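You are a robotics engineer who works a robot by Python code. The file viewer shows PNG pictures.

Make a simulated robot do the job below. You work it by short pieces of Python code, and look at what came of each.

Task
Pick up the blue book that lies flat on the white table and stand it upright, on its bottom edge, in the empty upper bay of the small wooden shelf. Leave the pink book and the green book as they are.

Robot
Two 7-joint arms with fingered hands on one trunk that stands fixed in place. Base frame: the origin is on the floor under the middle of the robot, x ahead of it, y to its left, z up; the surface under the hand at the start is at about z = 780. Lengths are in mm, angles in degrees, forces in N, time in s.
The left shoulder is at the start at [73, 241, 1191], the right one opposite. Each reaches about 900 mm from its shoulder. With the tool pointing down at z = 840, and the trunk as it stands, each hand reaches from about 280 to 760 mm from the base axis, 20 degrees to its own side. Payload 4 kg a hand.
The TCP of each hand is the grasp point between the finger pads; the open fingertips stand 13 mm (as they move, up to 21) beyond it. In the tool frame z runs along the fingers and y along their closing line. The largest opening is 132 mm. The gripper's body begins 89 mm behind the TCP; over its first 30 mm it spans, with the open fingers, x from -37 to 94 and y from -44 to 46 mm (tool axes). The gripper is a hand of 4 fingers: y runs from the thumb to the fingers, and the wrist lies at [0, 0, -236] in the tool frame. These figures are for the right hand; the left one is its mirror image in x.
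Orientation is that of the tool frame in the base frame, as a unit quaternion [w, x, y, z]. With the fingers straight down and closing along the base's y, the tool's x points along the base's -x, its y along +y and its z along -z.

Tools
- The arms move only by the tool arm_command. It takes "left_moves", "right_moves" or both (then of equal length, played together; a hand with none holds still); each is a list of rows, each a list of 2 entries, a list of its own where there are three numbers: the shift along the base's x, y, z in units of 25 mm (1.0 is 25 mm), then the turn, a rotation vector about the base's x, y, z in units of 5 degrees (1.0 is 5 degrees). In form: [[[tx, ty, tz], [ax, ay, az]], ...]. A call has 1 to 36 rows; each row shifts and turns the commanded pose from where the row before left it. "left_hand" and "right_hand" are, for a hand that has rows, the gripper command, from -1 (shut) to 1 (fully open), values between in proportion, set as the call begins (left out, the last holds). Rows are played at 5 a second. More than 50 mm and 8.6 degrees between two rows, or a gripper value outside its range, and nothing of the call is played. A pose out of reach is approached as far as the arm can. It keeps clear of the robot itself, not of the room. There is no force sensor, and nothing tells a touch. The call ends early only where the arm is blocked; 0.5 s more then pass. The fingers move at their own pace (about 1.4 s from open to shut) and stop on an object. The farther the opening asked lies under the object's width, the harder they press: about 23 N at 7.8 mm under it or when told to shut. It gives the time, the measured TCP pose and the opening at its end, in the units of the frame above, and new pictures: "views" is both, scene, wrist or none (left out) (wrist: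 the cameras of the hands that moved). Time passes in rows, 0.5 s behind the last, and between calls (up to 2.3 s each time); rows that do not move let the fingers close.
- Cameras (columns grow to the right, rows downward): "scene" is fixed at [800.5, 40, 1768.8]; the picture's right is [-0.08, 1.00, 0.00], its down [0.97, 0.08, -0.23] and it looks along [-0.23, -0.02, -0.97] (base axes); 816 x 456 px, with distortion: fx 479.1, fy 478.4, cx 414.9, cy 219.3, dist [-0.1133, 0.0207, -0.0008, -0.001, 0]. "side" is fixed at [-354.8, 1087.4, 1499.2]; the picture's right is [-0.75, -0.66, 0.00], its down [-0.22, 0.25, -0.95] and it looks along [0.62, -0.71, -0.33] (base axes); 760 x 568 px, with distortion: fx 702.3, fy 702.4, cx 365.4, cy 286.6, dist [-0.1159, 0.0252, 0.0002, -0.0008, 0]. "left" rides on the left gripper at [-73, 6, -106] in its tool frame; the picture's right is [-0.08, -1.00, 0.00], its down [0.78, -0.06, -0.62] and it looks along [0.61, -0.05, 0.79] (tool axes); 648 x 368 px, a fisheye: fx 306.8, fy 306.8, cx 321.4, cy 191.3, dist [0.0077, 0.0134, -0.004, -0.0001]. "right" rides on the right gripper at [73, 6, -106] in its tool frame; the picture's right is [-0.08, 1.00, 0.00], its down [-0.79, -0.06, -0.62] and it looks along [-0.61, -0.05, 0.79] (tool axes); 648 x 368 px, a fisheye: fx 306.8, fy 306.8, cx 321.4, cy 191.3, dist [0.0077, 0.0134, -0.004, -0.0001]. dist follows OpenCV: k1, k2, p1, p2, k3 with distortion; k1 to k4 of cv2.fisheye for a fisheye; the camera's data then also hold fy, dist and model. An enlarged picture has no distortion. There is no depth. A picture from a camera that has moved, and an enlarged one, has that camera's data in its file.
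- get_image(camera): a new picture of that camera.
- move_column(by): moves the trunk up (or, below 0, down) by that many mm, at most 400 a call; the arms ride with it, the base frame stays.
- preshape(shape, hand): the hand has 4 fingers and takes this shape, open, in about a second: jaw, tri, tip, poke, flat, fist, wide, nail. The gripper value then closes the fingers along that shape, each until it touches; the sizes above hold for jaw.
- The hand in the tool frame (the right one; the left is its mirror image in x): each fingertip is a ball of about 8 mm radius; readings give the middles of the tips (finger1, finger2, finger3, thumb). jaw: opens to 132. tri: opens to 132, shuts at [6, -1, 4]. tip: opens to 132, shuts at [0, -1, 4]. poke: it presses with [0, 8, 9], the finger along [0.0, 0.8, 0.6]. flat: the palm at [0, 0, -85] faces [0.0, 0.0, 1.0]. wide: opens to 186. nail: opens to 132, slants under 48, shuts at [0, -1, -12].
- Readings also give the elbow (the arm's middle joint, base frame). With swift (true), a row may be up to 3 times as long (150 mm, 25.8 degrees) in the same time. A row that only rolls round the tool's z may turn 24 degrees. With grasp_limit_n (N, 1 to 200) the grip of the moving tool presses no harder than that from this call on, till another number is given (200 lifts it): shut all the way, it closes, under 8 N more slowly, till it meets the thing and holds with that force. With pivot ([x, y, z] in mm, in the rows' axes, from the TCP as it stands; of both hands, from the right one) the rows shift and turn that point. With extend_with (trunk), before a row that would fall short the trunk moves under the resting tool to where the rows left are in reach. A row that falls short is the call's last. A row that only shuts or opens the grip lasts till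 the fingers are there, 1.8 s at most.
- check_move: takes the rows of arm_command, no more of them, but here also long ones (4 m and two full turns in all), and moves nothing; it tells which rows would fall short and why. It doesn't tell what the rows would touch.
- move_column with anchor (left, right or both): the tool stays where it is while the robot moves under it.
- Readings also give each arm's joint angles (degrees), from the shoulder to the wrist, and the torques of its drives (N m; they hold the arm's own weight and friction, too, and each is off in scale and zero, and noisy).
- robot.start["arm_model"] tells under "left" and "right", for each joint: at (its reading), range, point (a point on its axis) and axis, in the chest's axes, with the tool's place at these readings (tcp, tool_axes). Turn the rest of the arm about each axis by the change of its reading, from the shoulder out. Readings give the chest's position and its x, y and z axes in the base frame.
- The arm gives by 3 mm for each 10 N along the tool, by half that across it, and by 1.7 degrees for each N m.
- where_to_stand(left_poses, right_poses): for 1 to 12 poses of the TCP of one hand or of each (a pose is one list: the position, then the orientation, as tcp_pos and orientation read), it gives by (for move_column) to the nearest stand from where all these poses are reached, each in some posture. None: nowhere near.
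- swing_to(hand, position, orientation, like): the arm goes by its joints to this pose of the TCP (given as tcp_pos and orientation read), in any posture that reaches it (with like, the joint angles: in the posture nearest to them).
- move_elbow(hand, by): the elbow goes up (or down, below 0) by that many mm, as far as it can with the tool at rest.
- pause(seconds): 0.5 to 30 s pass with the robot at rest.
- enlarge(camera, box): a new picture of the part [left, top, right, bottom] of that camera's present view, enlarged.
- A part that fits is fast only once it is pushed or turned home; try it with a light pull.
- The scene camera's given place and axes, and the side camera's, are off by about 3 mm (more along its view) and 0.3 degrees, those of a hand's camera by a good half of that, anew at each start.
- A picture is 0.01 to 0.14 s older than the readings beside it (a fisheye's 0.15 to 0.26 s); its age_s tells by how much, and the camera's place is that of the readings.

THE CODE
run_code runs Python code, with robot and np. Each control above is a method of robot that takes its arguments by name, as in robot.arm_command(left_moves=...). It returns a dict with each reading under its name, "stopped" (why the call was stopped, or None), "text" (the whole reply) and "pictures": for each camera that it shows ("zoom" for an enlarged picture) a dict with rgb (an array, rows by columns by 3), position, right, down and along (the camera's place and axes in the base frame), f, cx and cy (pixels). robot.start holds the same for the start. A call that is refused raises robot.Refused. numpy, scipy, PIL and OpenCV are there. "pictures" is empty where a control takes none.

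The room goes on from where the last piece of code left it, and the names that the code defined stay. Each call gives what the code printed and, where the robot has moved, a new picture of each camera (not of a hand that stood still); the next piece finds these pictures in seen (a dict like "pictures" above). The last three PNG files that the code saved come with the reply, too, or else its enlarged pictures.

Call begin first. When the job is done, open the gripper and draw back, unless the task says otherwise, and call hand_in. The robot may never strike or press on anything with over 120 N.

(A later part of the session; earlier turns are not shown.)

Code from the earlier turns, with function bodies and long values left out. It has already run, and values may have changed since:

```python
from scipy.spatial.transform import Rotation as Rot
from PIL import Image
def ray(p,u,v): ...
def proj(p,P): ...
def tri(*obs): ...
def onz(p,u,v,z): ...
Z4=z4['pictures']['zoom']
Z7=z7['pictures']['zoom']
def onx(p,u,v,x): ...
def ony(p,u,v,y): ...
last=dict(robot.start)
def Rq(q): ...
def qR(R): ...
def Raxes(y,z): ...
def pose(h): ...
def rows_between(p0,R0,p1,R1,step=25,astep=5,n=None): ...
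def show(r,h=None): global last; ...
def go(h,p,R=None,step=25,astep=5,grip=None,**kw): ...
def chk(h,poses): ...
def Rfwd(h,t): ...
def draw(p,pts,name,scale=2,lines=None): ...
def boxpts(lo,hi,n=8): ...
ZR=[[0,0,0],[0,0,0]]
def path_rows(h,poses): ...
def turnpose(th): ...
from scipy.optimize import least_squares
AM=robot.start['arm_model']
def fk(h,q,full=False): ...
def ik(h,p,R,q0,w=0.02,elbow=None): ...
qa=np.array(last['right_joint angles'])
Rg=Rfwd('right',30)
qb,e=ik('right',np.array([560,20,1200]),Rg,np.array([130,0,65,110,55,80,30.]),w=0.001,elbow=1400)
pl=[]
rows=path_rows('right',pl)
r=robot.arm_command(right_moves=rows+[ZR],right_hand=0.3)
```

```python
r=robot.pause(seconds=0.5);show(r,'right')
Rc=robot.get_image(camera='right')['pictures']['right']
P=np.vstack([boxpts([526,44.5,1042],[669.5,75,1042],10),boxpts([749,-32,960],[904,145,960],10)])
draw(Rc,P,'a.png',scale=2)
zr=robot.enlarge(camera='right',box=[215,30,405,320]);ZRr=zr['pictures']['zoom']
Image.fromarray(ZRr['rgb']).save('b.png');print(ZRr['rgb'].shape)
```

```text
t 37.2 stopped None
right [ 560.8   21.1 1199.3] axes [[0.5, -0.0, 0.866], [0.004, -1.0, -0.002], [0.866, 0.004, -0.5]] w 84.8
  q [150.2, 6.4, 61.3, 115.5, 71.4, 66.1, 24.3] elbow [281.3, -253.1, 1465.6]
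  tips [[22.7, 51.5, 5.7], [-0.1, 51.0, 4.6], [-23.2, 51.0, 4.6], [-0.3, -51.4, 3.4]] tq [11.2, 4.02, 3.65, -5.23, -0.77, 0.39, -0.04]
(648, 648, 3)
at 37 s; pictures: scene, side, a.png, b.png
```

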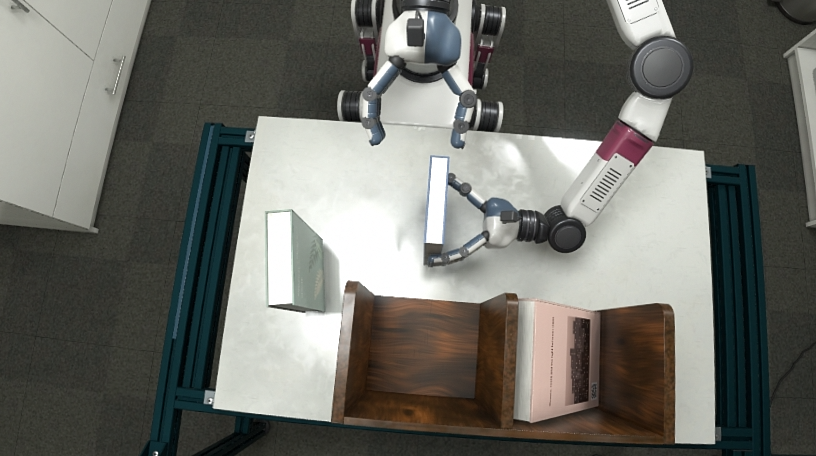

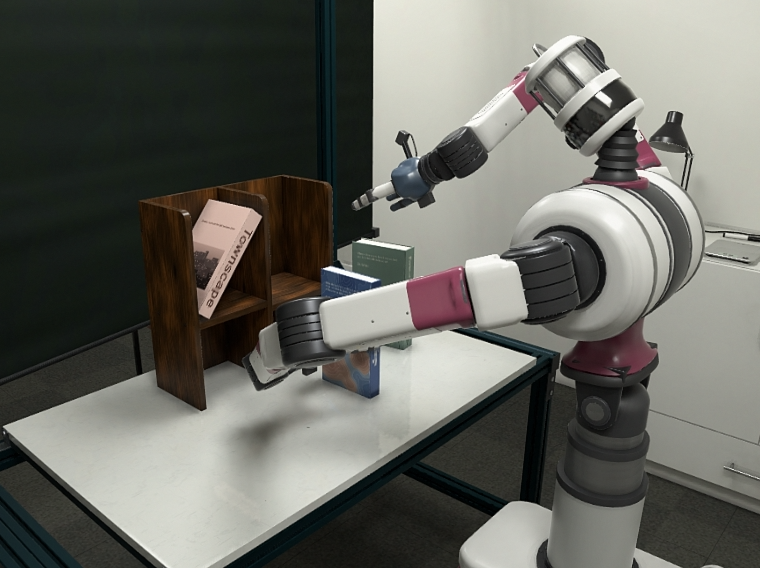

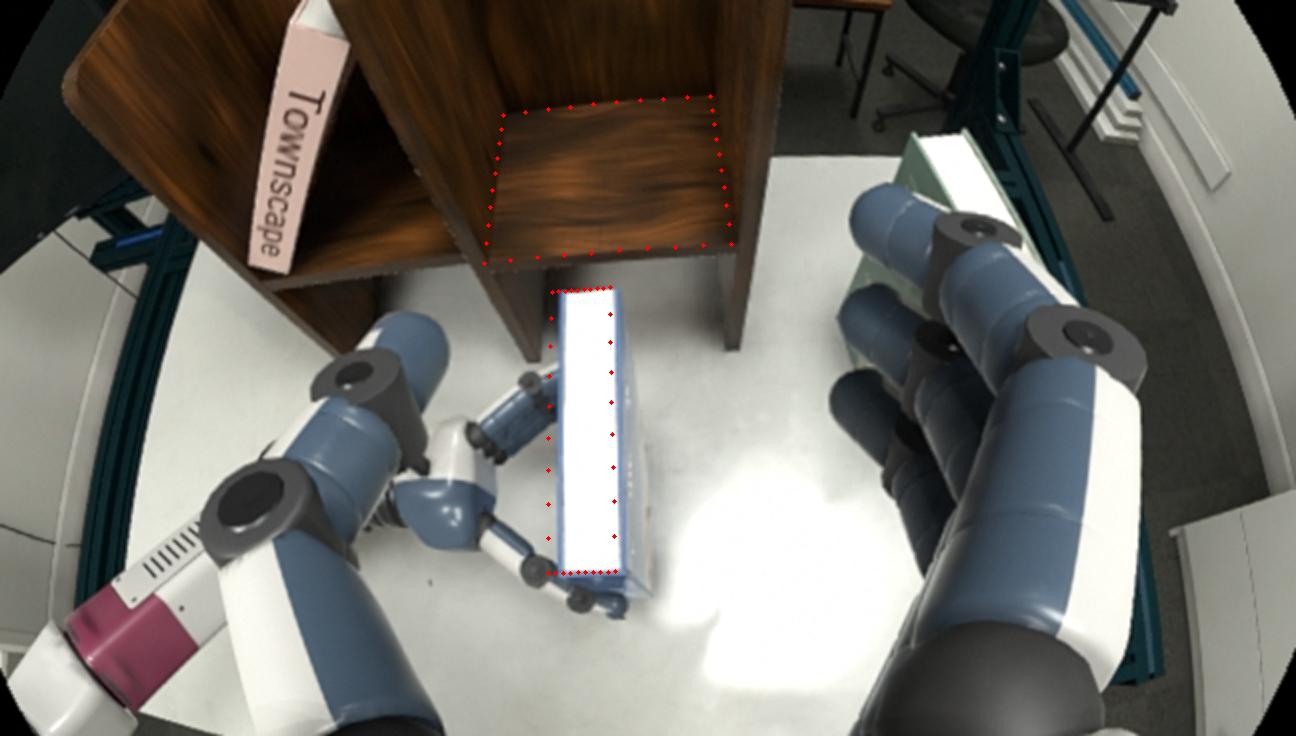

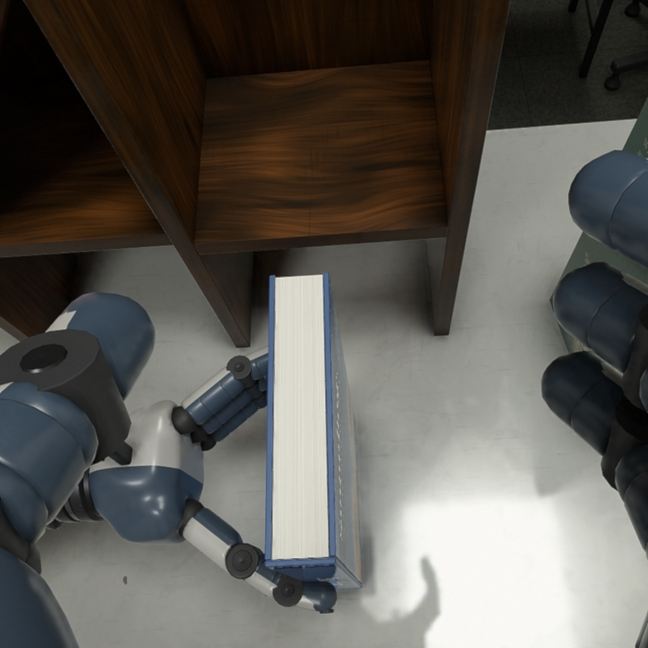

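```python
for uv in [(269,276),(329,273),(265,564),(336,563)]: print(uv,onz(ZRr,*uv,1042))
print('bottom spine -y',onz(ZRr,361,587,780))
for uv in [(195,241),(446,226),(431,61),(206,78)]: print('board',uv,onz(ZRr,*uv,960))
print(tri((ZRr,446,226),(Z7,564,192),(Z4,273,73)), tri((ZRr,431,61),(Z4,251,308)), tri((ZRr,206,78),(Z4,516,329)), tri((ZRr,195,241),(Z4,527,93)))
r=go('right',[555,55.5,1090],Rg,step=15,grip=0.15)
r=robot.pause(seconds=0.5);show(r,'right')
```

```text
(269, 276) [ 668.3   70.1 1042. ]
(329, 273) [ 667.6   38.6 1042. ]
(265, 564) [ 524.7   69.8 1042. ]
(336, 563) [ 523.8   38.9 1042. ]
bottom spine -y [523.2  42.4 780. ]
board (195, 241) [750.2 140.1 960. ]
board (446, 226) [747.9 -35.7 960. ]
board (431, 61) [901.8 -38.6 960. ]
board (206, 78) [904.1 140.6 960. ]
(array([748.5, -33.9, 959.2]), [1.9, 0.8, 2.5]) (array([904.7, -34.9, 957.4]), [4.0, 4.0]) (array([904.1, 143.3, 959.7]), [2.6, 2.6]) (array([749.6, 142.8, 960.2]), [2.7, 2.7])
t 39.3 stopped None
right [ 555.8   55.1 1090.9] axes [[0.498, -0.003, 0.867], [-0.007, -1.0, 0.0], [0.867, -0.006, -0.498]] w 75.2
  q [139.6, -5.6, 56.6, 115.0, 60.9, 69.9, 40.7] elbow [331.0, -182.3, 1416.2]
  tips [[22.8, 45.6, 5.1], [0.3, 46.0, 5.2], [-22.5, 46.4, 4.3], [-0.6, -46.8, 4.1]] tq [12.77, 5.73, 3.6, -4.05, -0.54, 0.54, -0.04]
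t 39.8 stopped None
right [ 555.6   55.2 1091. ] axes [[0.498, -0.003, 0.867], [-0.007, -1.0, 0.0], [0.867, -0.006, -0.498]] w 75.2
  q [139.7, -5.5, 56.6, 115.0, 60.9, 69.9, 40.7] elbow [326.2, -183.1, 1419.2]
  tips [[22.8, 45.6, 5.1], [0.3, 46.0, 5.2], [-22.5, 46.4, 4.3], [-0.6, -46.8, 4.1]] tq [12.37, 5.91, 3.46, -3.91, -0.63, 0.63, -0.01]
at 40 s; pictures: scene, right, left, side
```

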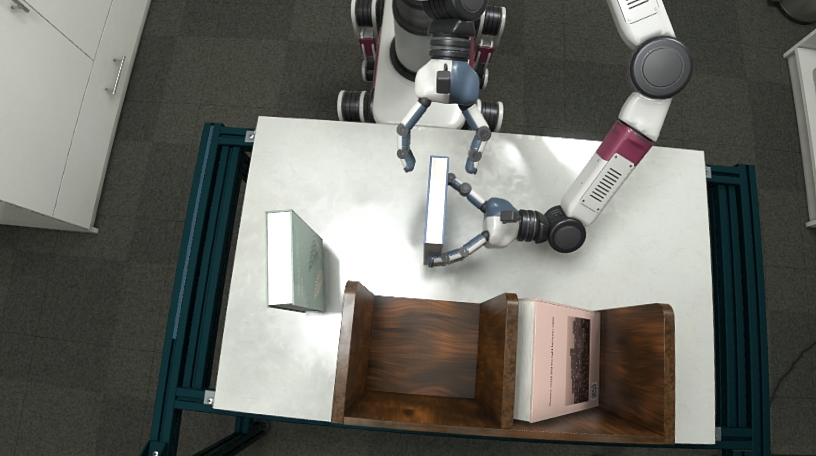

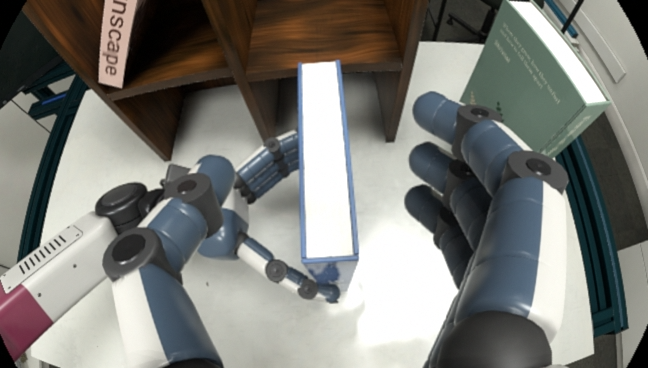

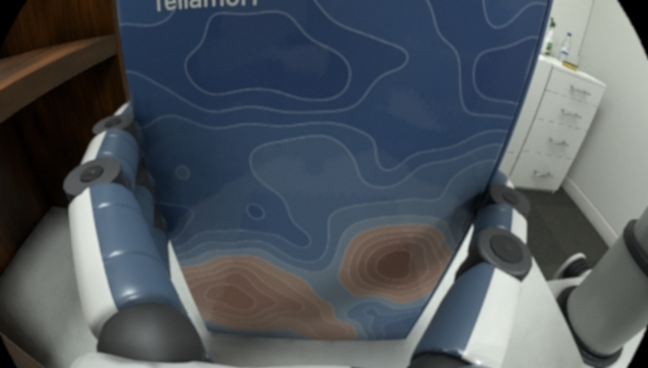

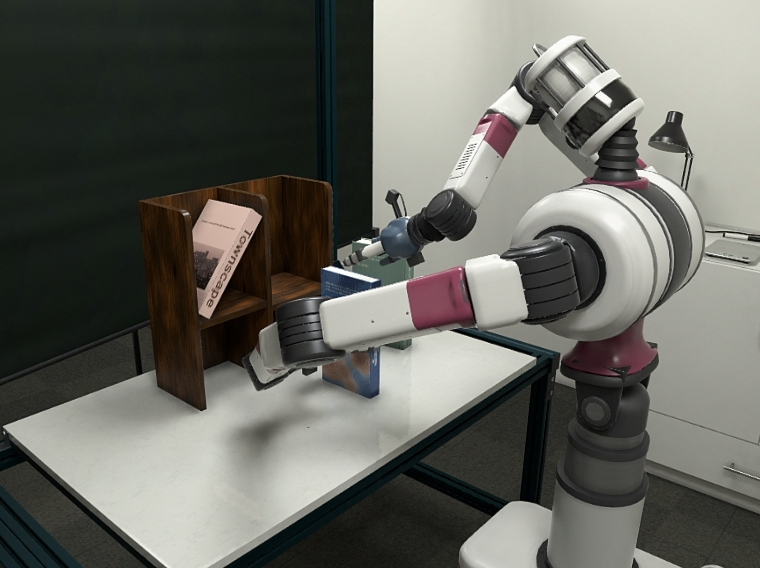

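```python
Rc=seen['right']
for uv in [(299,63),(340,61),(302,261),(358,259)]: print(uv,onz(Rc,*uv,1042))
r=go('right',[573,55.3,992],Rg,step=10,grip=0.05)
r=robot.pause(seconds=0.5);show(r)
zt=robot.enlarge(camera='scene',box=[370,110,530,280])
```

```text
(299, 63) [ 669.2   69.8 1042. ]
(340, 61) [ 667.8   38.9 1042. ]
(302, 261) [ 524.    69.6 1042. ]
(358, 259) [ 523.4   39.4 1042. ]
t 42.5 stopped None
right [572.2  54.3 990.9] axes [[0.5, 0.002, 0.866], [0.002, -1.0, 0.001], [0.866, 0.001, -0.5]] w 69.1
  q [127.5, -11.2, 47.8, 110.9, 49.1, 70.7, 49.8] elbow [366.2, -151.8, 1352.6]
  tips [[22.1, 41.3, 4.9], [-0.1, 42.2, 4.9], [-22.9, 41.6, 4.4], [-0.2, -44.0, 3.6]] tq [13.43, 5.39, 3.53, -2.7, -0.6, 0.67, 0.0]
t 43.0 stopped None
left [598.6  60.7 911.6] axes [[0.001, -0.005, -1.0], [1.0, -0.001, 0.001], [-0.001, -1.0, 0.005]] w 146.4
  q [76.8, 33.2, 70.1, 61.3, 18.5, -65.0, -37.8] elbow [357.6, 406.3, 1086.9]
  tips [[-22.8, 78.2, 1.5], [0.0, 77.6, 2.0], [23.2, 79.4, 2.0], [0.4, -82.5, -1.0]] tq [17.31, 1.57, 5.98, 0.52, 0.81, -0.42, 0.02]
right [572.1  54.3 990.9] axes [[0.5, 0.001, 0.866], [0.003, -1.0, -0.001], [0.866, 0.003, -0.5]] w 69.1
  q [127.5, -11.2, 47.8, 110.9, 49.1, 70.7, 49.8] elbow [366.2, -151.8, 1352.6]
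  tips [[22.1, 41.3, 4.9], [-0.1, 42.2, 4.9], [-22.9, 41.6, 4.4], [-0.2, -44.0, 3.6]] tq [14.03, 5.11, 3.46, -2.89, -0.54, 0.73, 0.0]
at 43 s; pictures: scene, right, side, 100_zoom.png
```

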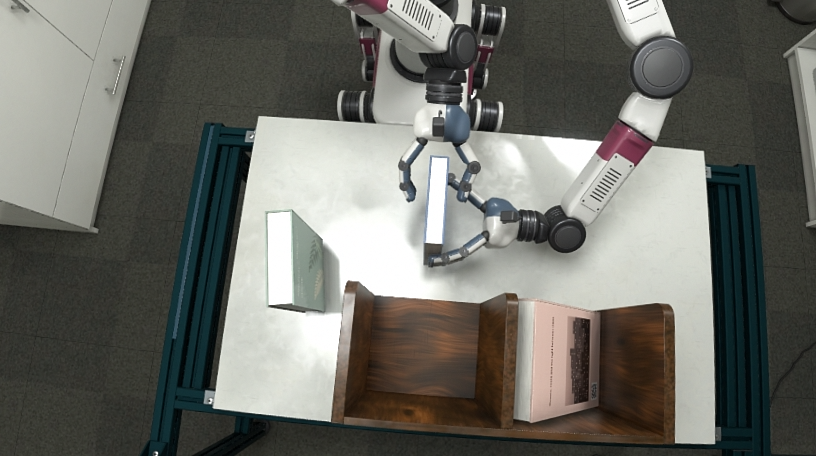

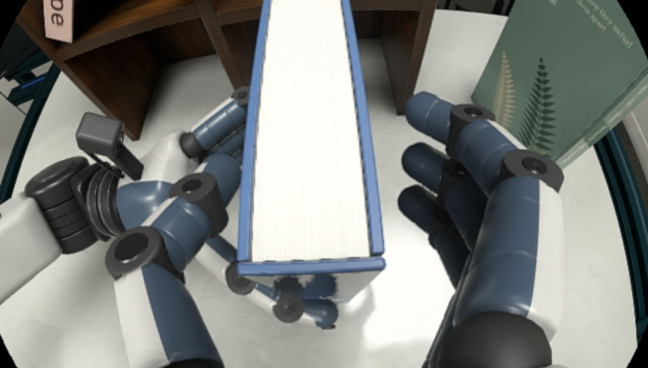

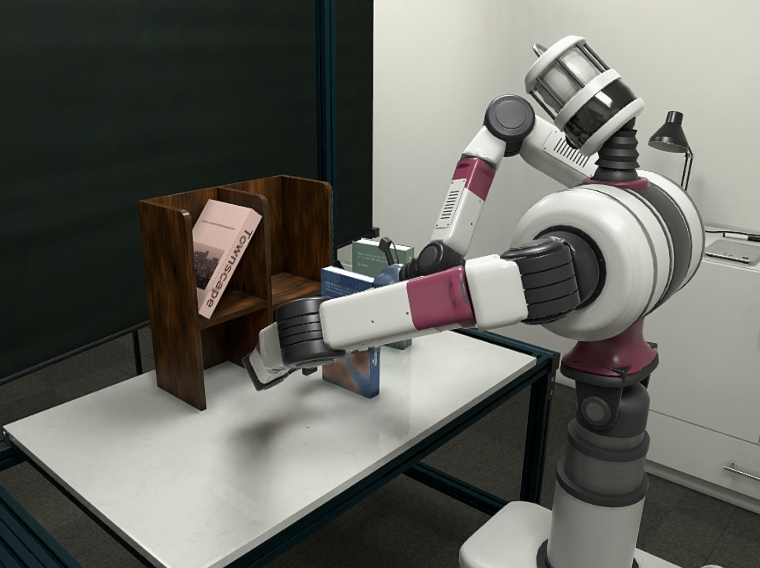

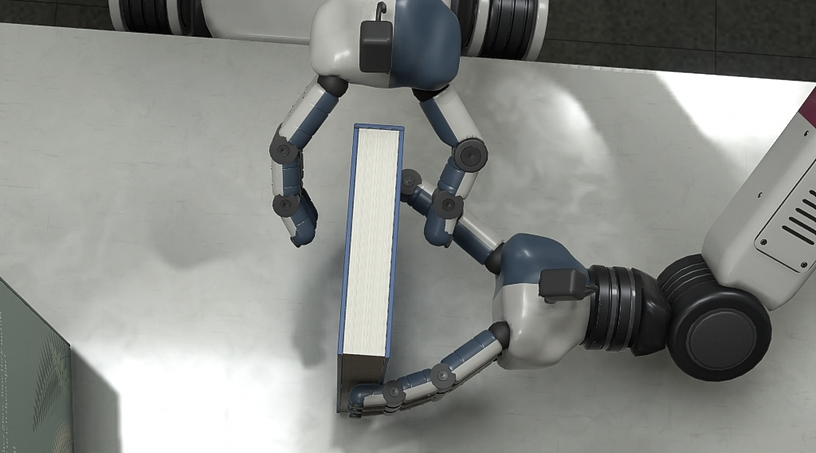

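```python
r=robot.arm_command(right_moves=[ZR]*3,right_hand=-0.4);show(r,'right')
r=robot.arm_command(right_moves=[ZR]*6,right_hand=-1);show(r)
zt=robot.enlarge(camera='scene',box=[370,110,530,280])
```

```text
t 44.6 stopped None
right [572.1  54.4 991. ] axes [[0.5, 0.001, 0.866], [0.003, -1.0, -0.001], [0.866, 0.003, -0.5]] w 39.1
  q [127.5, -11.2, 47.8, 110.9, 49.1, 70.7, 49.8] elbow [366.2, -151.8, 1352.6]
  tips [[23.0, 27.5, 6.4], [0.0, 28.4, 6.0], [-22.8, 27.9, 6.1], [-0.8, -29.7, 3.8]] tq [14.01, 4.93, 3.39, -2.93, -0.53, 0.75, -0.01]
t 46.8 stopped None
left [598.6  60.7 911.5] axes [[0.002, -0.006, -1.0], [1.0, 0.0, 0.002], [-0.0, -1.0, 0.006]] w 146.4
  q [76.8, 33.2, 70.1, 61.3, 18.5, -64.9, -37.9] elbow [356.9, 403.5, 1086.2]
  tips [[-22.8, 78.2, 1.5], [0.0, 77.6, 2.0], [23.2, 79.4, 2.0], [0.4, -82.5, -1.0]] tq [17.6, 1.48, 6.14, 0.14, 0.88, -0.39, 0.08]
right [572.6  54.3 990.6] axes [[0.5, 0.002, 0.866], [0.002, -1.0, 0.001], [0.866, 0.001, -0.5]] w 26.2
  q [127.4, -11.3, 47.7, 110.8, 49.2, 70.7, 49.8] elbow [366.2, -151.8, 1352.6]
  tips [[23.0, 19.8, 4.7], [-0.7, 20.0, 5.4], [-23.0, 20.4, 4.6], [0.4, -22.9, 3.1]] tq [14.17, 4.63, 3.91, -2.87, -0.62, 0.74, -0.01]
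at 47 s; pictures: scene, right, left, side, 104_zoom.png
```

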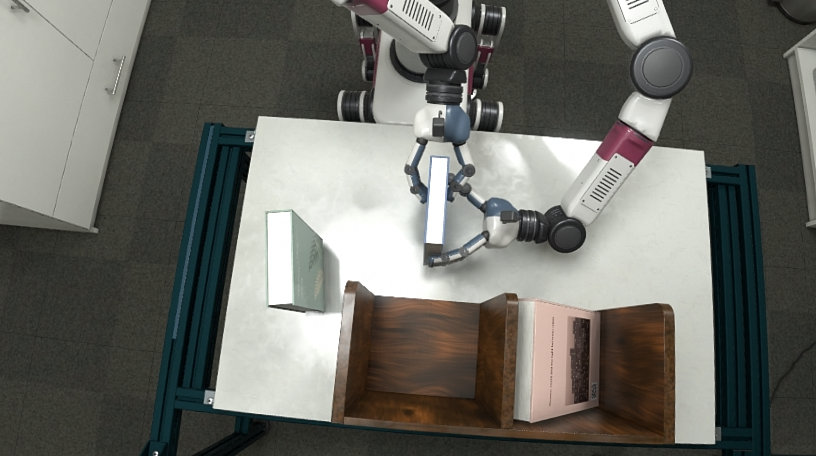

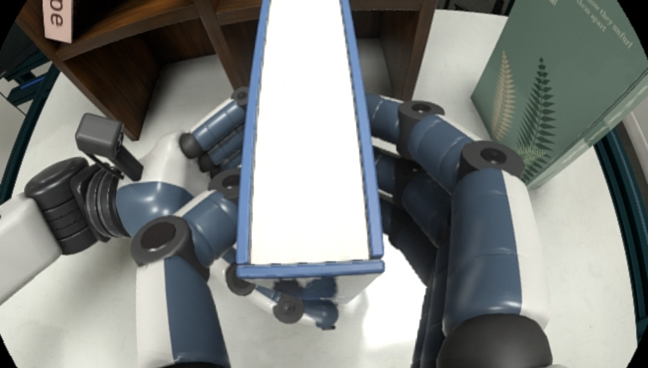

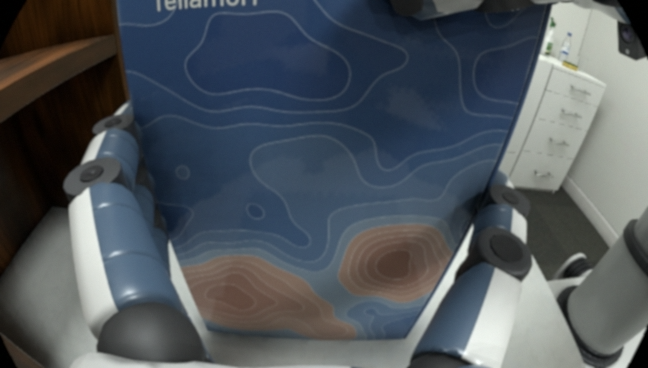

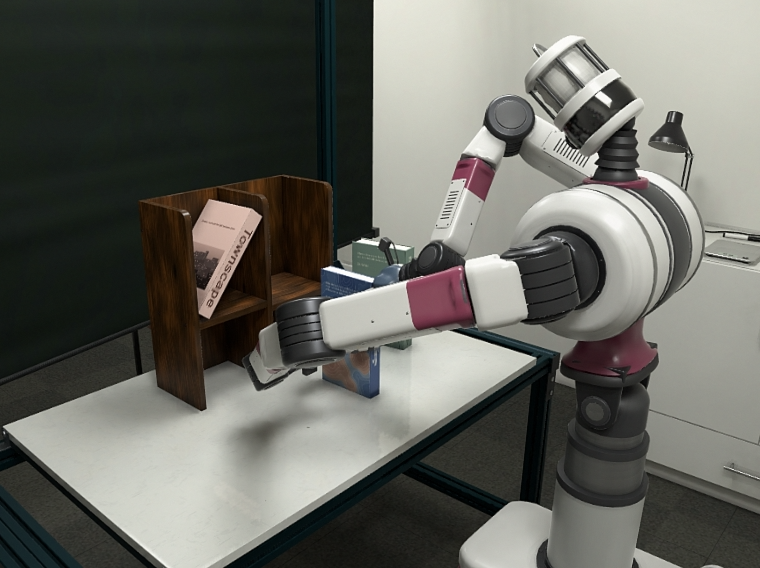

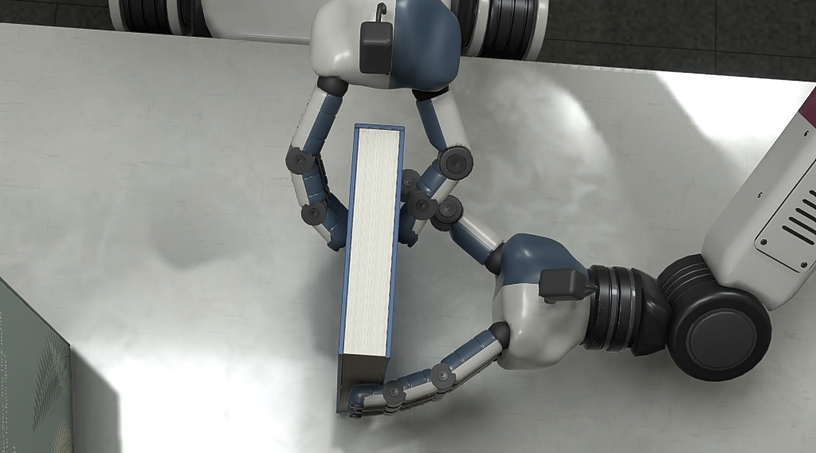

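```python
Rg0=seen['right']
r=robot.arm_command(left_moves=[ZR]*4,left_hand=0.95);show(r,'left')
p,R=pose('left')
r=go('left',p+[0,70,0],R,step=10)
r=go('left',[540,260,900],R,step=25)
show(r,'right')
```

```text
t 48.6 stopped None
left [598.8  60.5 911.5] axes [[-0.003, -0.005, -1.0], [1.0, -0.001, -0.003], [-0.001, -1.0, 0.005]] w 180.9
  q [76.8, 33.2, 70.1, 61.2, 18.6, -65.0, -37.6] elbow [358.5, 403.3, 1084.0]
  tips [[-23.0, 99.4, -11.1], [-0.4, 100.5, -10.4], [23.8, 99.1, -9.7], [-0.3, -100.7, -13.8]] tq [17.34, 1.23, 6.25, 0.27, 0.67, -0.62, -0.09]
t 50.4 stopped None
left [598.7 130.8 910. ] axes [[-0.003, -0.007, -1.0], [1.0, -0.001, -0.003], [-0.001, -1.0, 0.007]] w 180.9
  q [76.8, 37.5, 68.6, 56.6, 17.7, -73.9, -36.8] elbow [346.3, 429.7, 1088.4]
  tips [[-23.0, 99.4, -11.1], [-0.4, 100.5, -10.4], [23.8, 99.1, -9.7], [-0.3, -100.7, -13.8]] tq [17.0, 2.29, 5.41, -0.52, 0.7, -0.67, -0.03]
t 52.1 stopped None
left [540.4 260.6 900.7] axes [[-0.002, -0.002, -1.0], [1.0, -0.0, -0.002], [0.0, -1.0, 0.002]] w 180.9
  q [74.3, 51.1, 67.6, 57.8, 14.1, -85.8, -39.6] elbow [290.4, 490.5, 1099.5]
  tips [[-23.0, 99.4, -11.1], [-0.4, 100.5, -10.4], [23.8, 99.1, -9.7], [-0.3, -100.7, -13.8]] tq [14.49, 3.78, 5.22, -0.49, 0.76, -0.68, -0.03]
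t 52.1 stopped None
right [572.3  55.7 989.7] axes [[0.5, 0.003, 0.866], [0.003, -1.0, 0.002], [0.866, 0.002, -0.5]] w 26.2
  q [127.2, -11.4, 47.7, 110.6, 49.2, 70.7, 49.8] elbow [365.6, -149.2, 1350.8]
  tips [[23.0, 19.8, 4.7], [-0.7, 20.0, 5.4], [-23.0, 20.4, 4.6], [0.4, -22.9, 3.1]] tq [14.05, 4.82, 3.75, -2.95, -0.55, 0.76, 0.05]
at 52 s; pictures: scene, left, side
```

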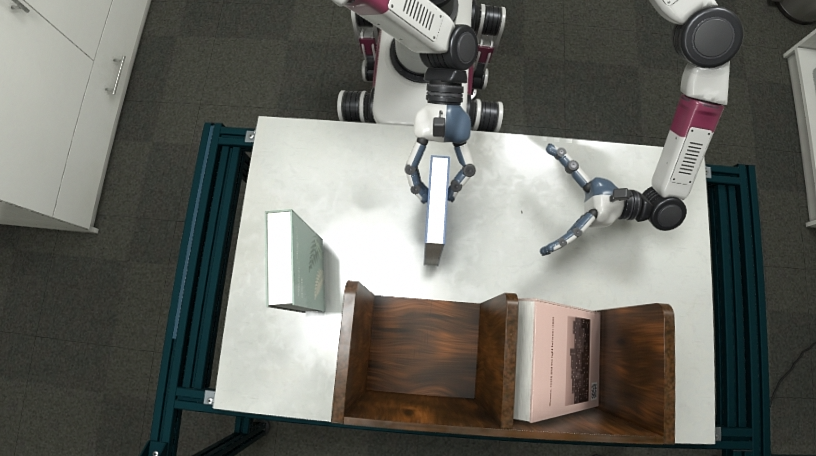

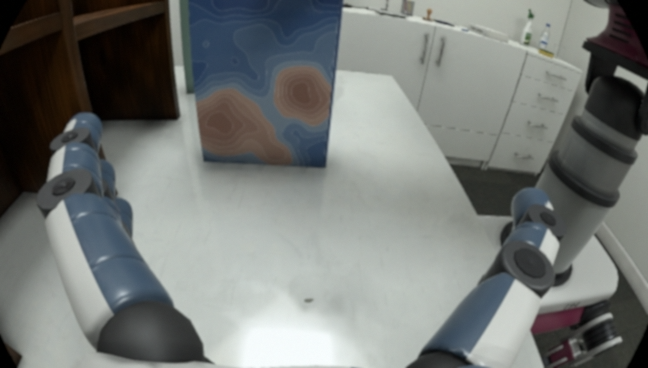

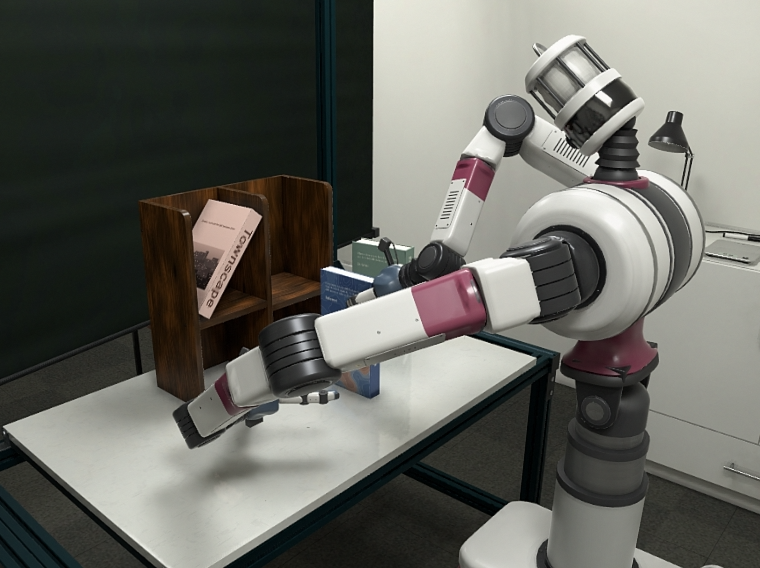

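```python
Rg1=robot.get_image(camera='right')['pictures']['right']
pT,RT=pose('right')
r=robot.arm_command(right_moves=[[[0,0,4/25],[0,0,0]]]*6+[ZR]*4);show(r,'right')
Lc=robot.get_image(camera='left')['pictures']['left']
Image.fromarray(np.vstack([Rg1['rgb'],robot.get_image(camera='right')['pictures']['right']['rgb'],Lc['rgb']])).save('a.png')
```

```text
t 54.1 stopped None
right [ 571.7   54.9 1014.2] axes [[0.5, 0.001, 0.866], [0.003, -1.0, -0.001], [0.866, 0.003, -0.5]] w 26.4
  q [130.2, -9.7, 49.6, 111.7, 51.5, 69.9, 47.5] elbow [357.3, -160.4, 1366.9]
  tips [[23.0, 19.8, 4.7], [-0.7, 20.0, 5.4], [-23.0, 20.4, 4.6], [0.4, -22.9, 3.1]] tq [14.47, 5.14, 3.86, -3.65, -0.92, 1.09, 0.01]
at 54 s; pictures: scene, right, side, a.png
```

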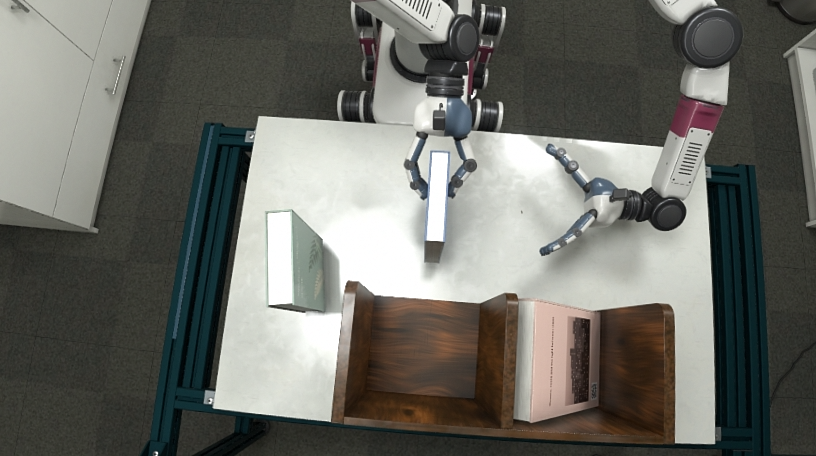

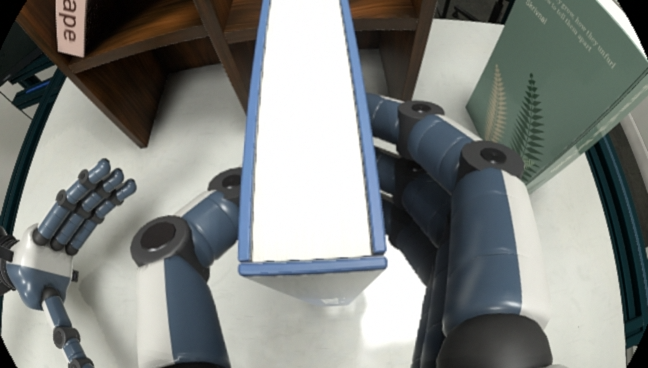

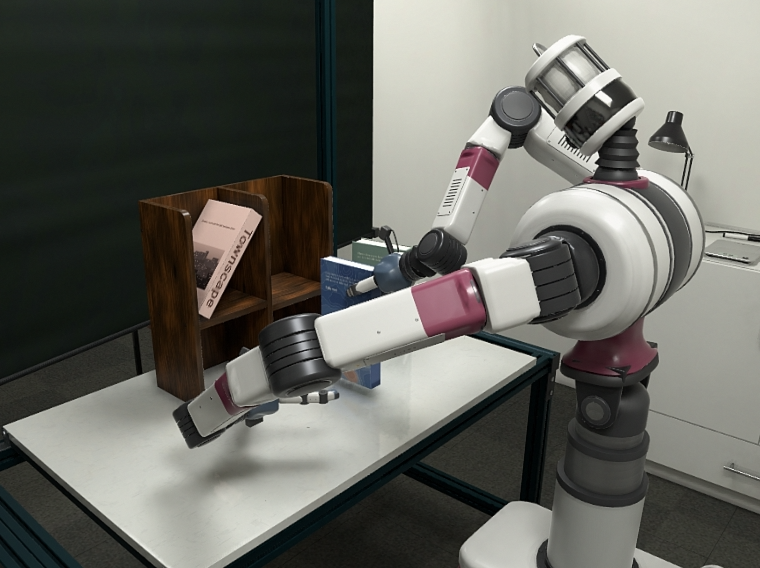

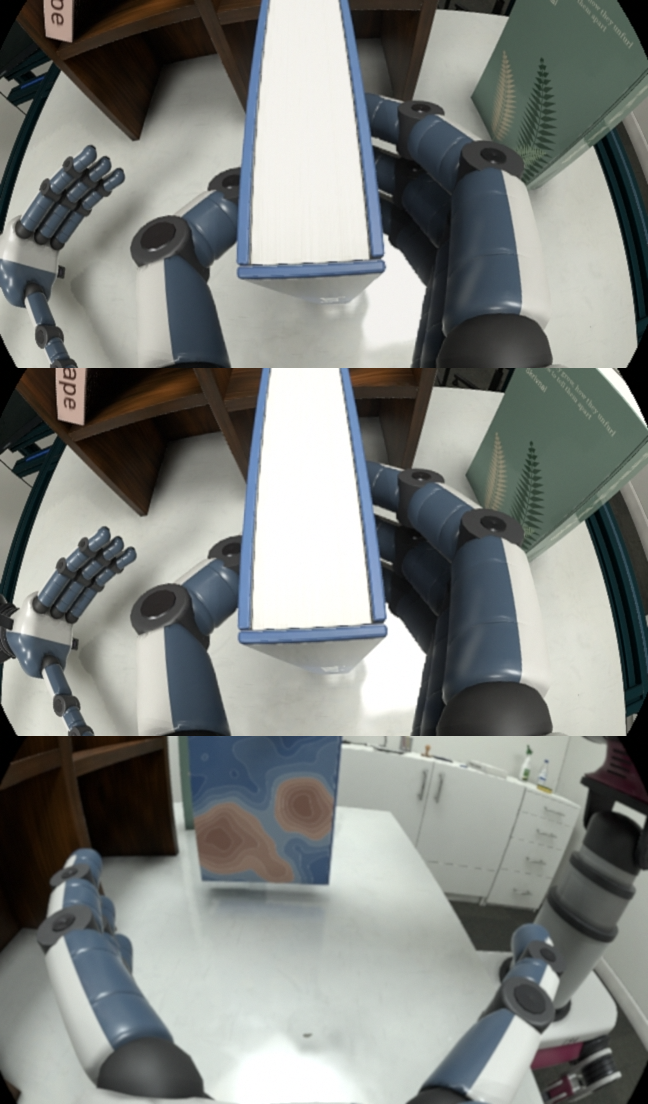

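```python
r=go('right',[580,55,1195],Rg,step=12)
r=go('right',[625,54,1195],Rg,step=10)
r=robot.pause(seconds=0.5);show(r,'right')
zs=robot.enlarge(camera='side',box=[240,150,440,320]);ZS=zs['pictures']['zoom']
zt=robot.enlarge(camera='scene',box=[330,140,540,340]);ZT=zt['pictures']['zoom']
```

```text
t 57.8 stopped None
right [ 580.3   54.8 1195.8] axes [[0.502, 0.002, 0.865], [0.004, -1.0, 0.0], [0.865, 0.004, -0.502]] w 26.4
  q [147.2, 1.0, 61.4, 107.5, 72.6, 65.3, 22.1] elbow [290.2, -220.5, 1454.7]
  tips [[23.0, 19.8, 4.7], [-0.7, 20.0, 5.4], [-23.0, 20.4, 4.6], [0.4, -22.9, 3.1]] tq [13.05, 6.02, 3.84, -6.2, -1.28, 0.52, -0.02]
t 59.2 stopped None
right [ 624.5   54.6 1194.8] axes [[0.498, -0.003, 0.867], [-0.007, -1.0, 0.0], [0.867, -0.006, -0.498]] w 26.4
  q [143.7, 0.3, 58.8, 99.8, 71.4, 62.4, 17.6] elbow [312.1, -218.3, 1437.2]
  tips [[23.0, 19.8, 4.7], [-0.7, 20.0, 5.4], [-23.0, 20.4, 4.6], [0.4, -22.9, 3.1]] tq [14.33, 6.28, 4.03, -5.84, -1.28, 0.39, 0.04]
t 59.7 stopped None
right [ 626.6   54.  1194.4] axes [[0.496, -0.004, 0.868], [-0.006, -1.0, -0.001], [0.868, -0.005, -0.496]] w 26.4
  q [143.6, 0.2, 58.7, 99.8, 71.2, 62.4, 17.7] elbow [313.7, -216.0, 1436.9]
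  tips [[23.0, 19.8, 4.7], [-0.7, 20.0, 5.4], [-23.0, 20.4, 4.6], [0.4, -22.9, 3.1]] tq [14.77, 5.4, 4.3, -5.82, -1.23, 0.45, 0.03]
at 60 s; pictures: scene, right, side, 118_zoom.png, 119_zoom.png
```

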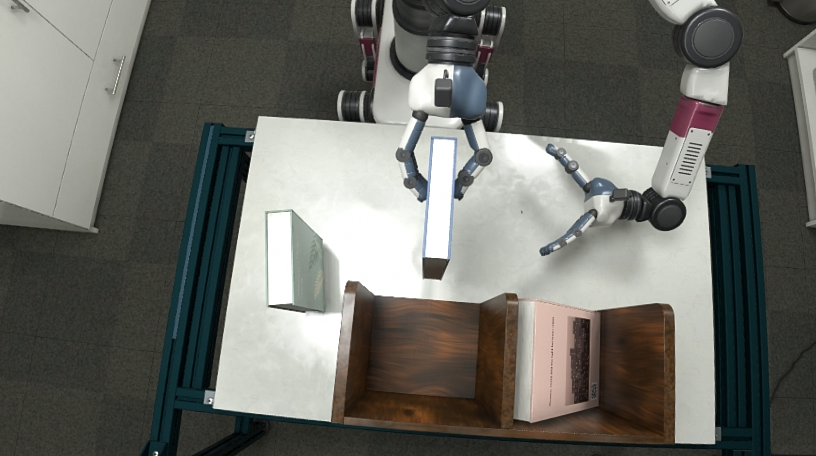

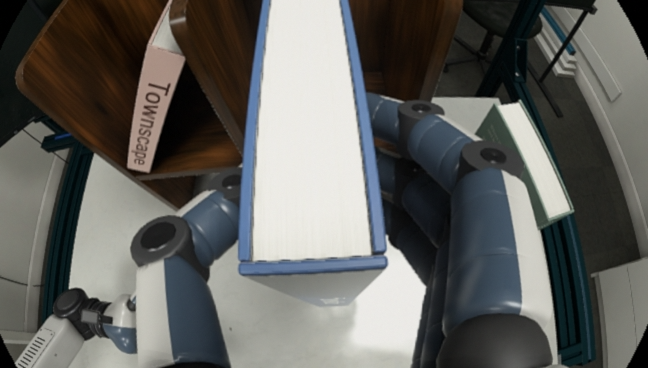

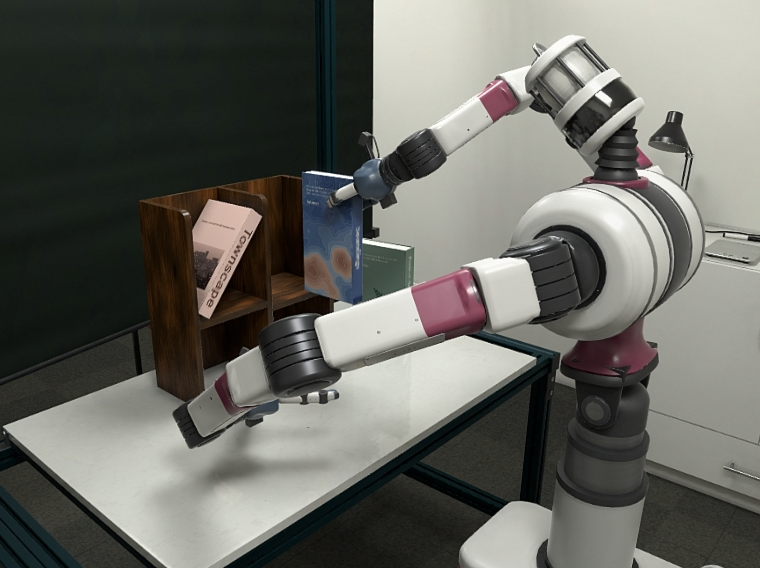

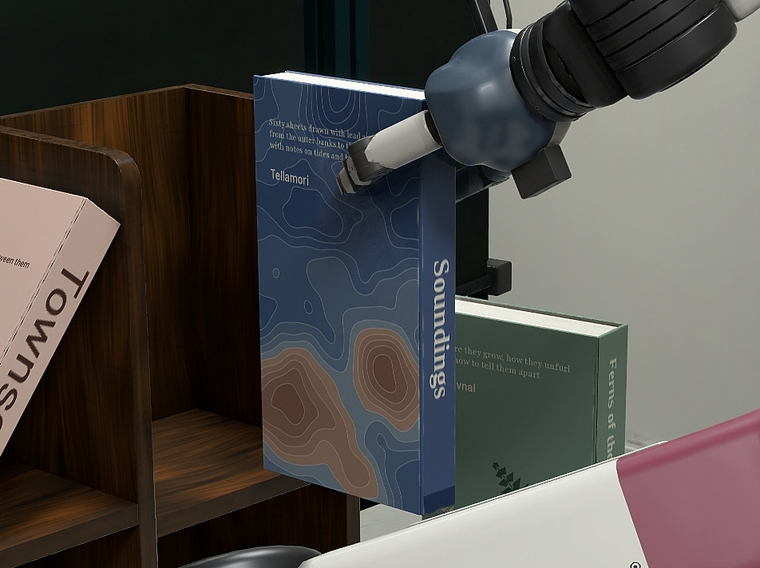

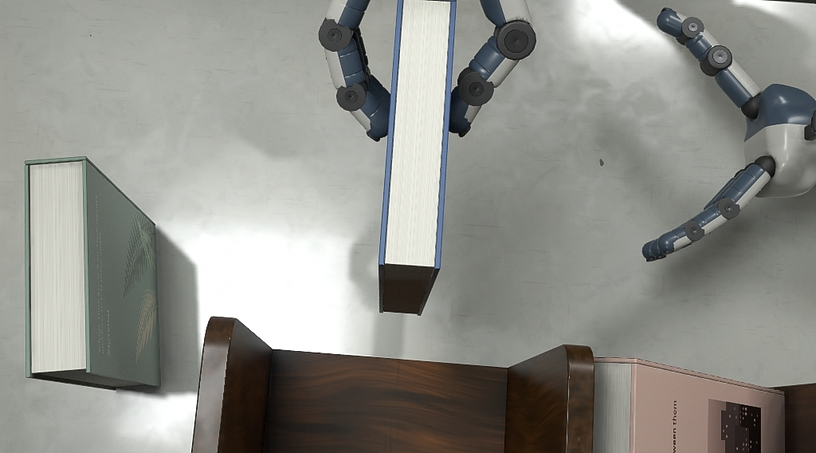

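```python
A=tri((ZT,440,269),(ZS,253,75));print('top fore +y',A)
B=tri((ZT,421,316),(ZS,263,468));print('bot fore +y',B)
print('top fore -y',onz(ZT,379,264,A[0][2]),'bot fore -y',onz(ZT,380,313,B[0][2]))
print('bot spine +y',ony(ZS,423,517,B[0][1]),'bot spine -y',ony(ZS,455,505,B[0][1]-31))
p,R=pose('right');print(p)
chk('right',[([802,54,1190],Rg),([802,54,1168],Rg),([700,54,1225],Rg)])
```

```text
top fore +y (array([ 721. ,   71.3, 1245.7]), [1.5, 1.5])
bot fore +y (array([717.5,  75.9, 984.3]), [1.4, 1.4])
top fore -y [ 721.9   42.2 1245.7] bot fore -y [718.7  46.8 984.3]
bot spine +y [571.3  75.9 985.7] bot spine -y [571.9  44.9 985. ]
[ 626.6   54.  1194.4]
every row is in reach
right fingertips at the last pose, as now bent (base frame): [[715.0, 34.0, 1243.0], [703.0, 34.0, 1223.0], [691.0, 34.0, 1203.0], [701.0, 77.0, 1224.0]]
at 60 s; pictures: scene, side
```

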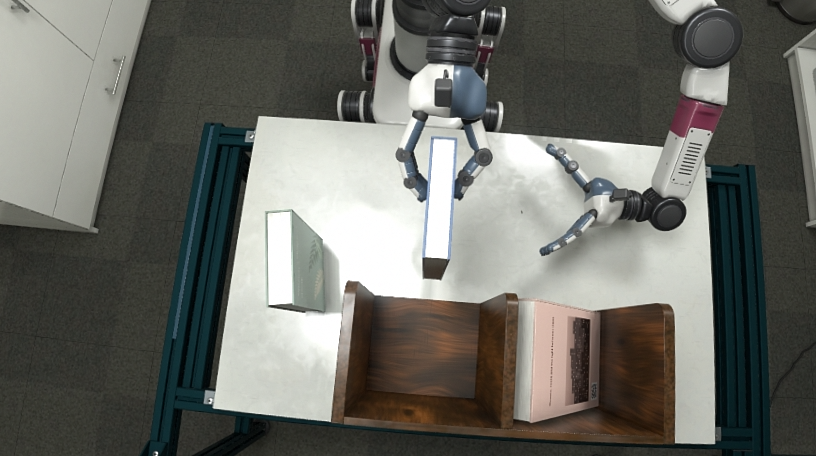

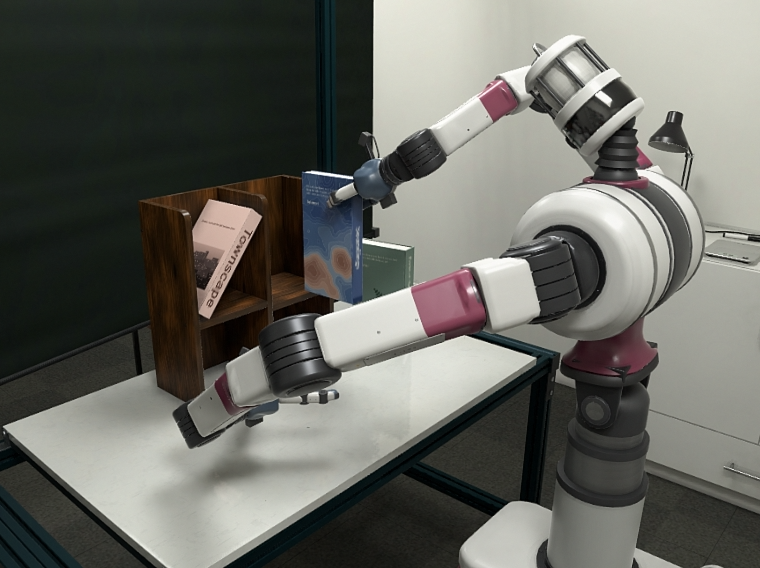

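```python
p,R=pose('right')
Rp=Rot.from_rotvec(np.radians([-0.9,-0.7,0.2]))*R
r=go('right',[640,54,1192],Rp,step=8)
r=go('right',[790,54,1190],Rp,step=10)
r=robot.pause(seconds=0.6);show(r)
print(last['chest position'])
zs=robot.enlarge(camera='side',box=[200,140,400,320]);ZS=zs['pictures']['zoom']
zt=robot.enlarge(camera='scene',box=[325,250,545,450]);ZT=zt['pictures']['zoom']
```

```text
t 60.4 stopped None
right [ 639.3   54.4 1191.4] axes [[0.49, 0.016, 0.872], [0.004, -1.0, 0.016], [0.872, -0.004, -0.49]] w 26.4
  q [142.5, -0.2, 57.7, 97.9, 70.2, 61.4, 16.2] elbow [319.5, -215.0, 1430.0]
  tips [[23.0, 19.8, 4.7], [-0.7, 20.0, 5.4], [-23.0, 20.4, 4.6], [0.4, -22.9, 3.1]] tq [15.25, 5.74, 4.26, -5.76, -1.28, 0.42, 0.05]
t 64.0 stopped None
right [ 788.6   54.  1189.3] axes [[0.488, 0.009, 0.873], [-0.009, -1.0, 0.016], [0.873, -0.016, -0.488]] w 26.4
  q [126.5, -6.9, 54.6, 60.3, 74.9, 51.1, -8.4] elbow [369.1, -175.4, 1352.4]
  tips [[23.0, 19.8, 4.7], [-0.7, 20.0, 5.4], [-23.0, 20.4, 4.6], [0.4, -22.9, 3.1]] tq [19.97, 4.79, 3.69, -5.77, -1.22, -0.27, 0.04]
t 64.6 stopped None
left [540.7 259.2 899.7] axes [[-0.003, -0.005, -1.0], [1.0, -0.003, -0.003], [-0.003, -1.0, 0.005]] w 180.9
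  q [74.3, 51.0, 67.6, 57.7, 14.0, -85.9, -39.5] elbow [290.6, 487.9, 1096.8]
  tips [[-23.0, 99.4, -11.1], [-0.4, 100.5, -10.4], [23.8, 99.1, -9.7], [-0.3, -100.7, -13.8]] tq [14.53, 3.84, 5.14, -0.4, 0.76, -0.65, -0.07]
right [ 788.6   54.1 1189.2] axes [[0.486, 0.011, 0.874], [-0.004, -1.0, 0.014], [0.874, -0.01, -0.486]] w 26.4
  q [126.5, -6.9, 54.6, 60.4, 74.8, 51.1, -8.3] elbow [369.1, -175.4, 1352.4]
  tips [[23.0, 19.8, 4.7], [-0.7, 20.0, 5.4], [-23.0, 20.4, 4.6], [0.4, -22.9, 3.1]] tq [19.62, 5.27, 3.94, -6.09, -1.13, -0.19, 0.0]
[53.1, 1.0, 1193.6]
at 65 s; pictures: scene, right, side, 126_zoom.png, 127_zoom.png
```

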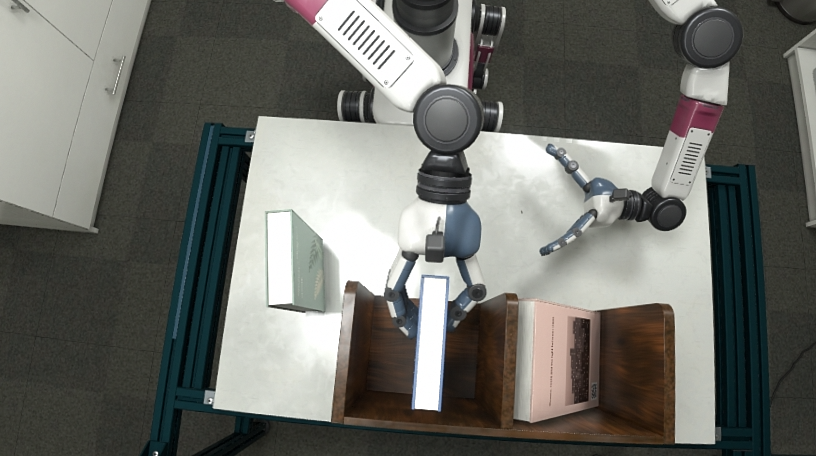

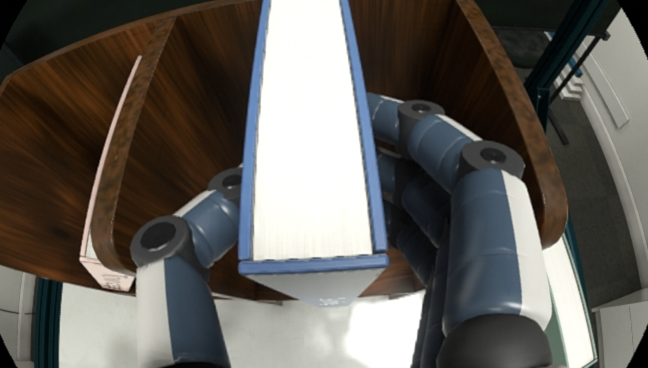

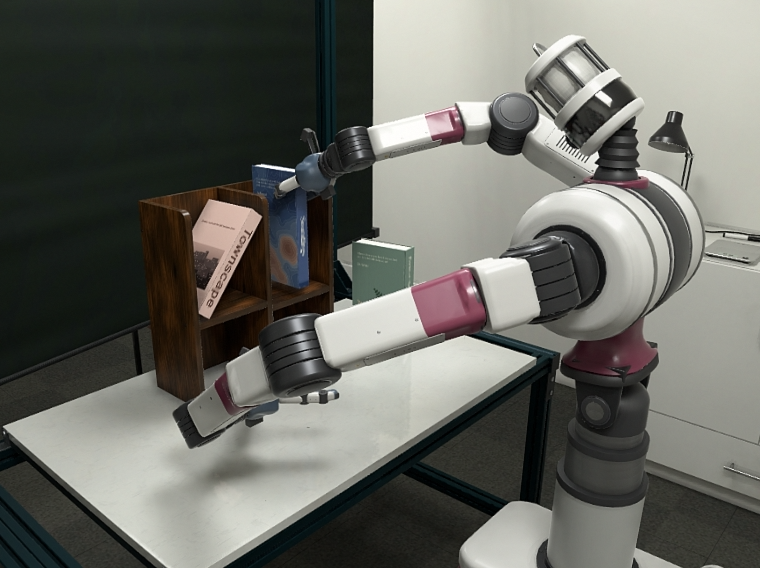

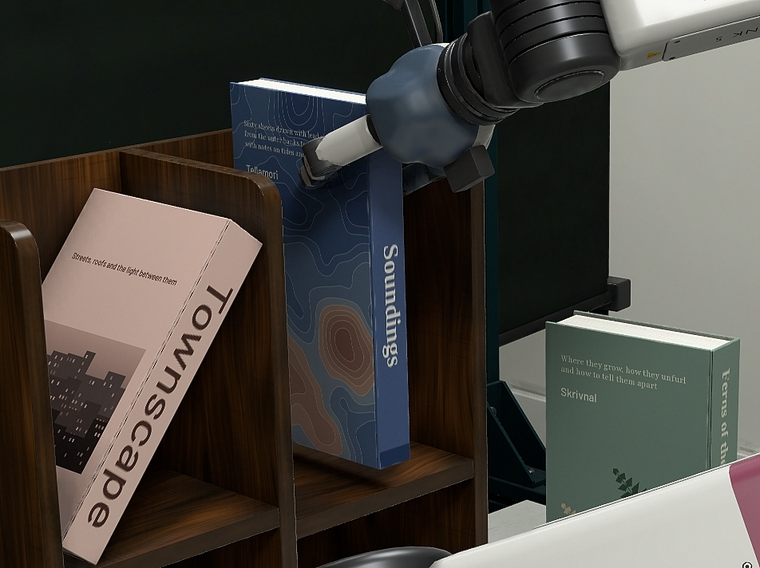

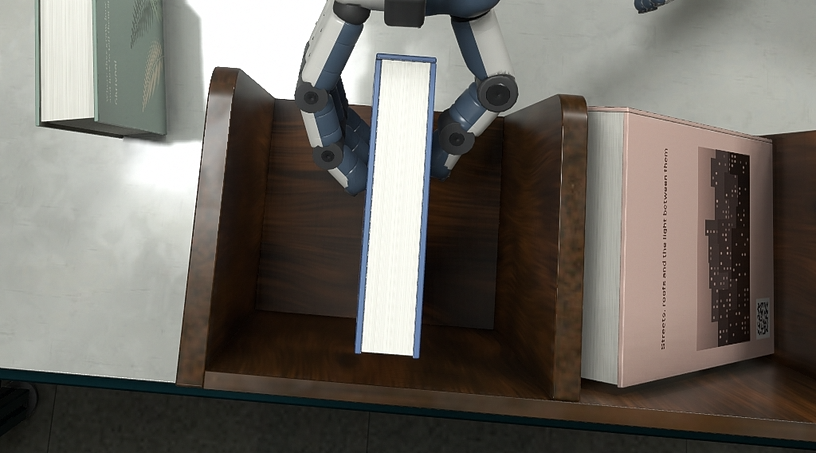

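```python
A=tri((ZT,419,359),(ZS,230,82));print('top fore +y',A)
zt_=A[0][2]
for uv in [(355,352),(377,54),(437,58)]: print(onz(ZT,*uv,zt_))
print('back wall top inner',onz(ZT,380,385,1202),onz(ZT,203,372,1202),onz(ZT,553,399,1202))
print('bot spine',ony(ZS,380,470,A[0][1]),ony(ZS,411,461,A[0][1]-31))
print('board front corner',onx(ZS,473,459,749))
```

```text
top fore +y (array([ 882.6,   72.6, 1243.5]), [1.7, 1.7])
[ 883.1   43.4 1243.5]
[ 741.    42.9 1243.5]
[ 740.6   73.3 1243.5]
back wall top inner [ 904.3   57.6 1202. ] [ 905.4  -33.  1202. ] [ 903.9  145.8 1202. ]
bot spine [736.   72.6 981.9] [736.2  41.6 980.7]
board front corner [749.  -35.5 959.5]
at 65 s; pictures: none, as the robot has not moved
```

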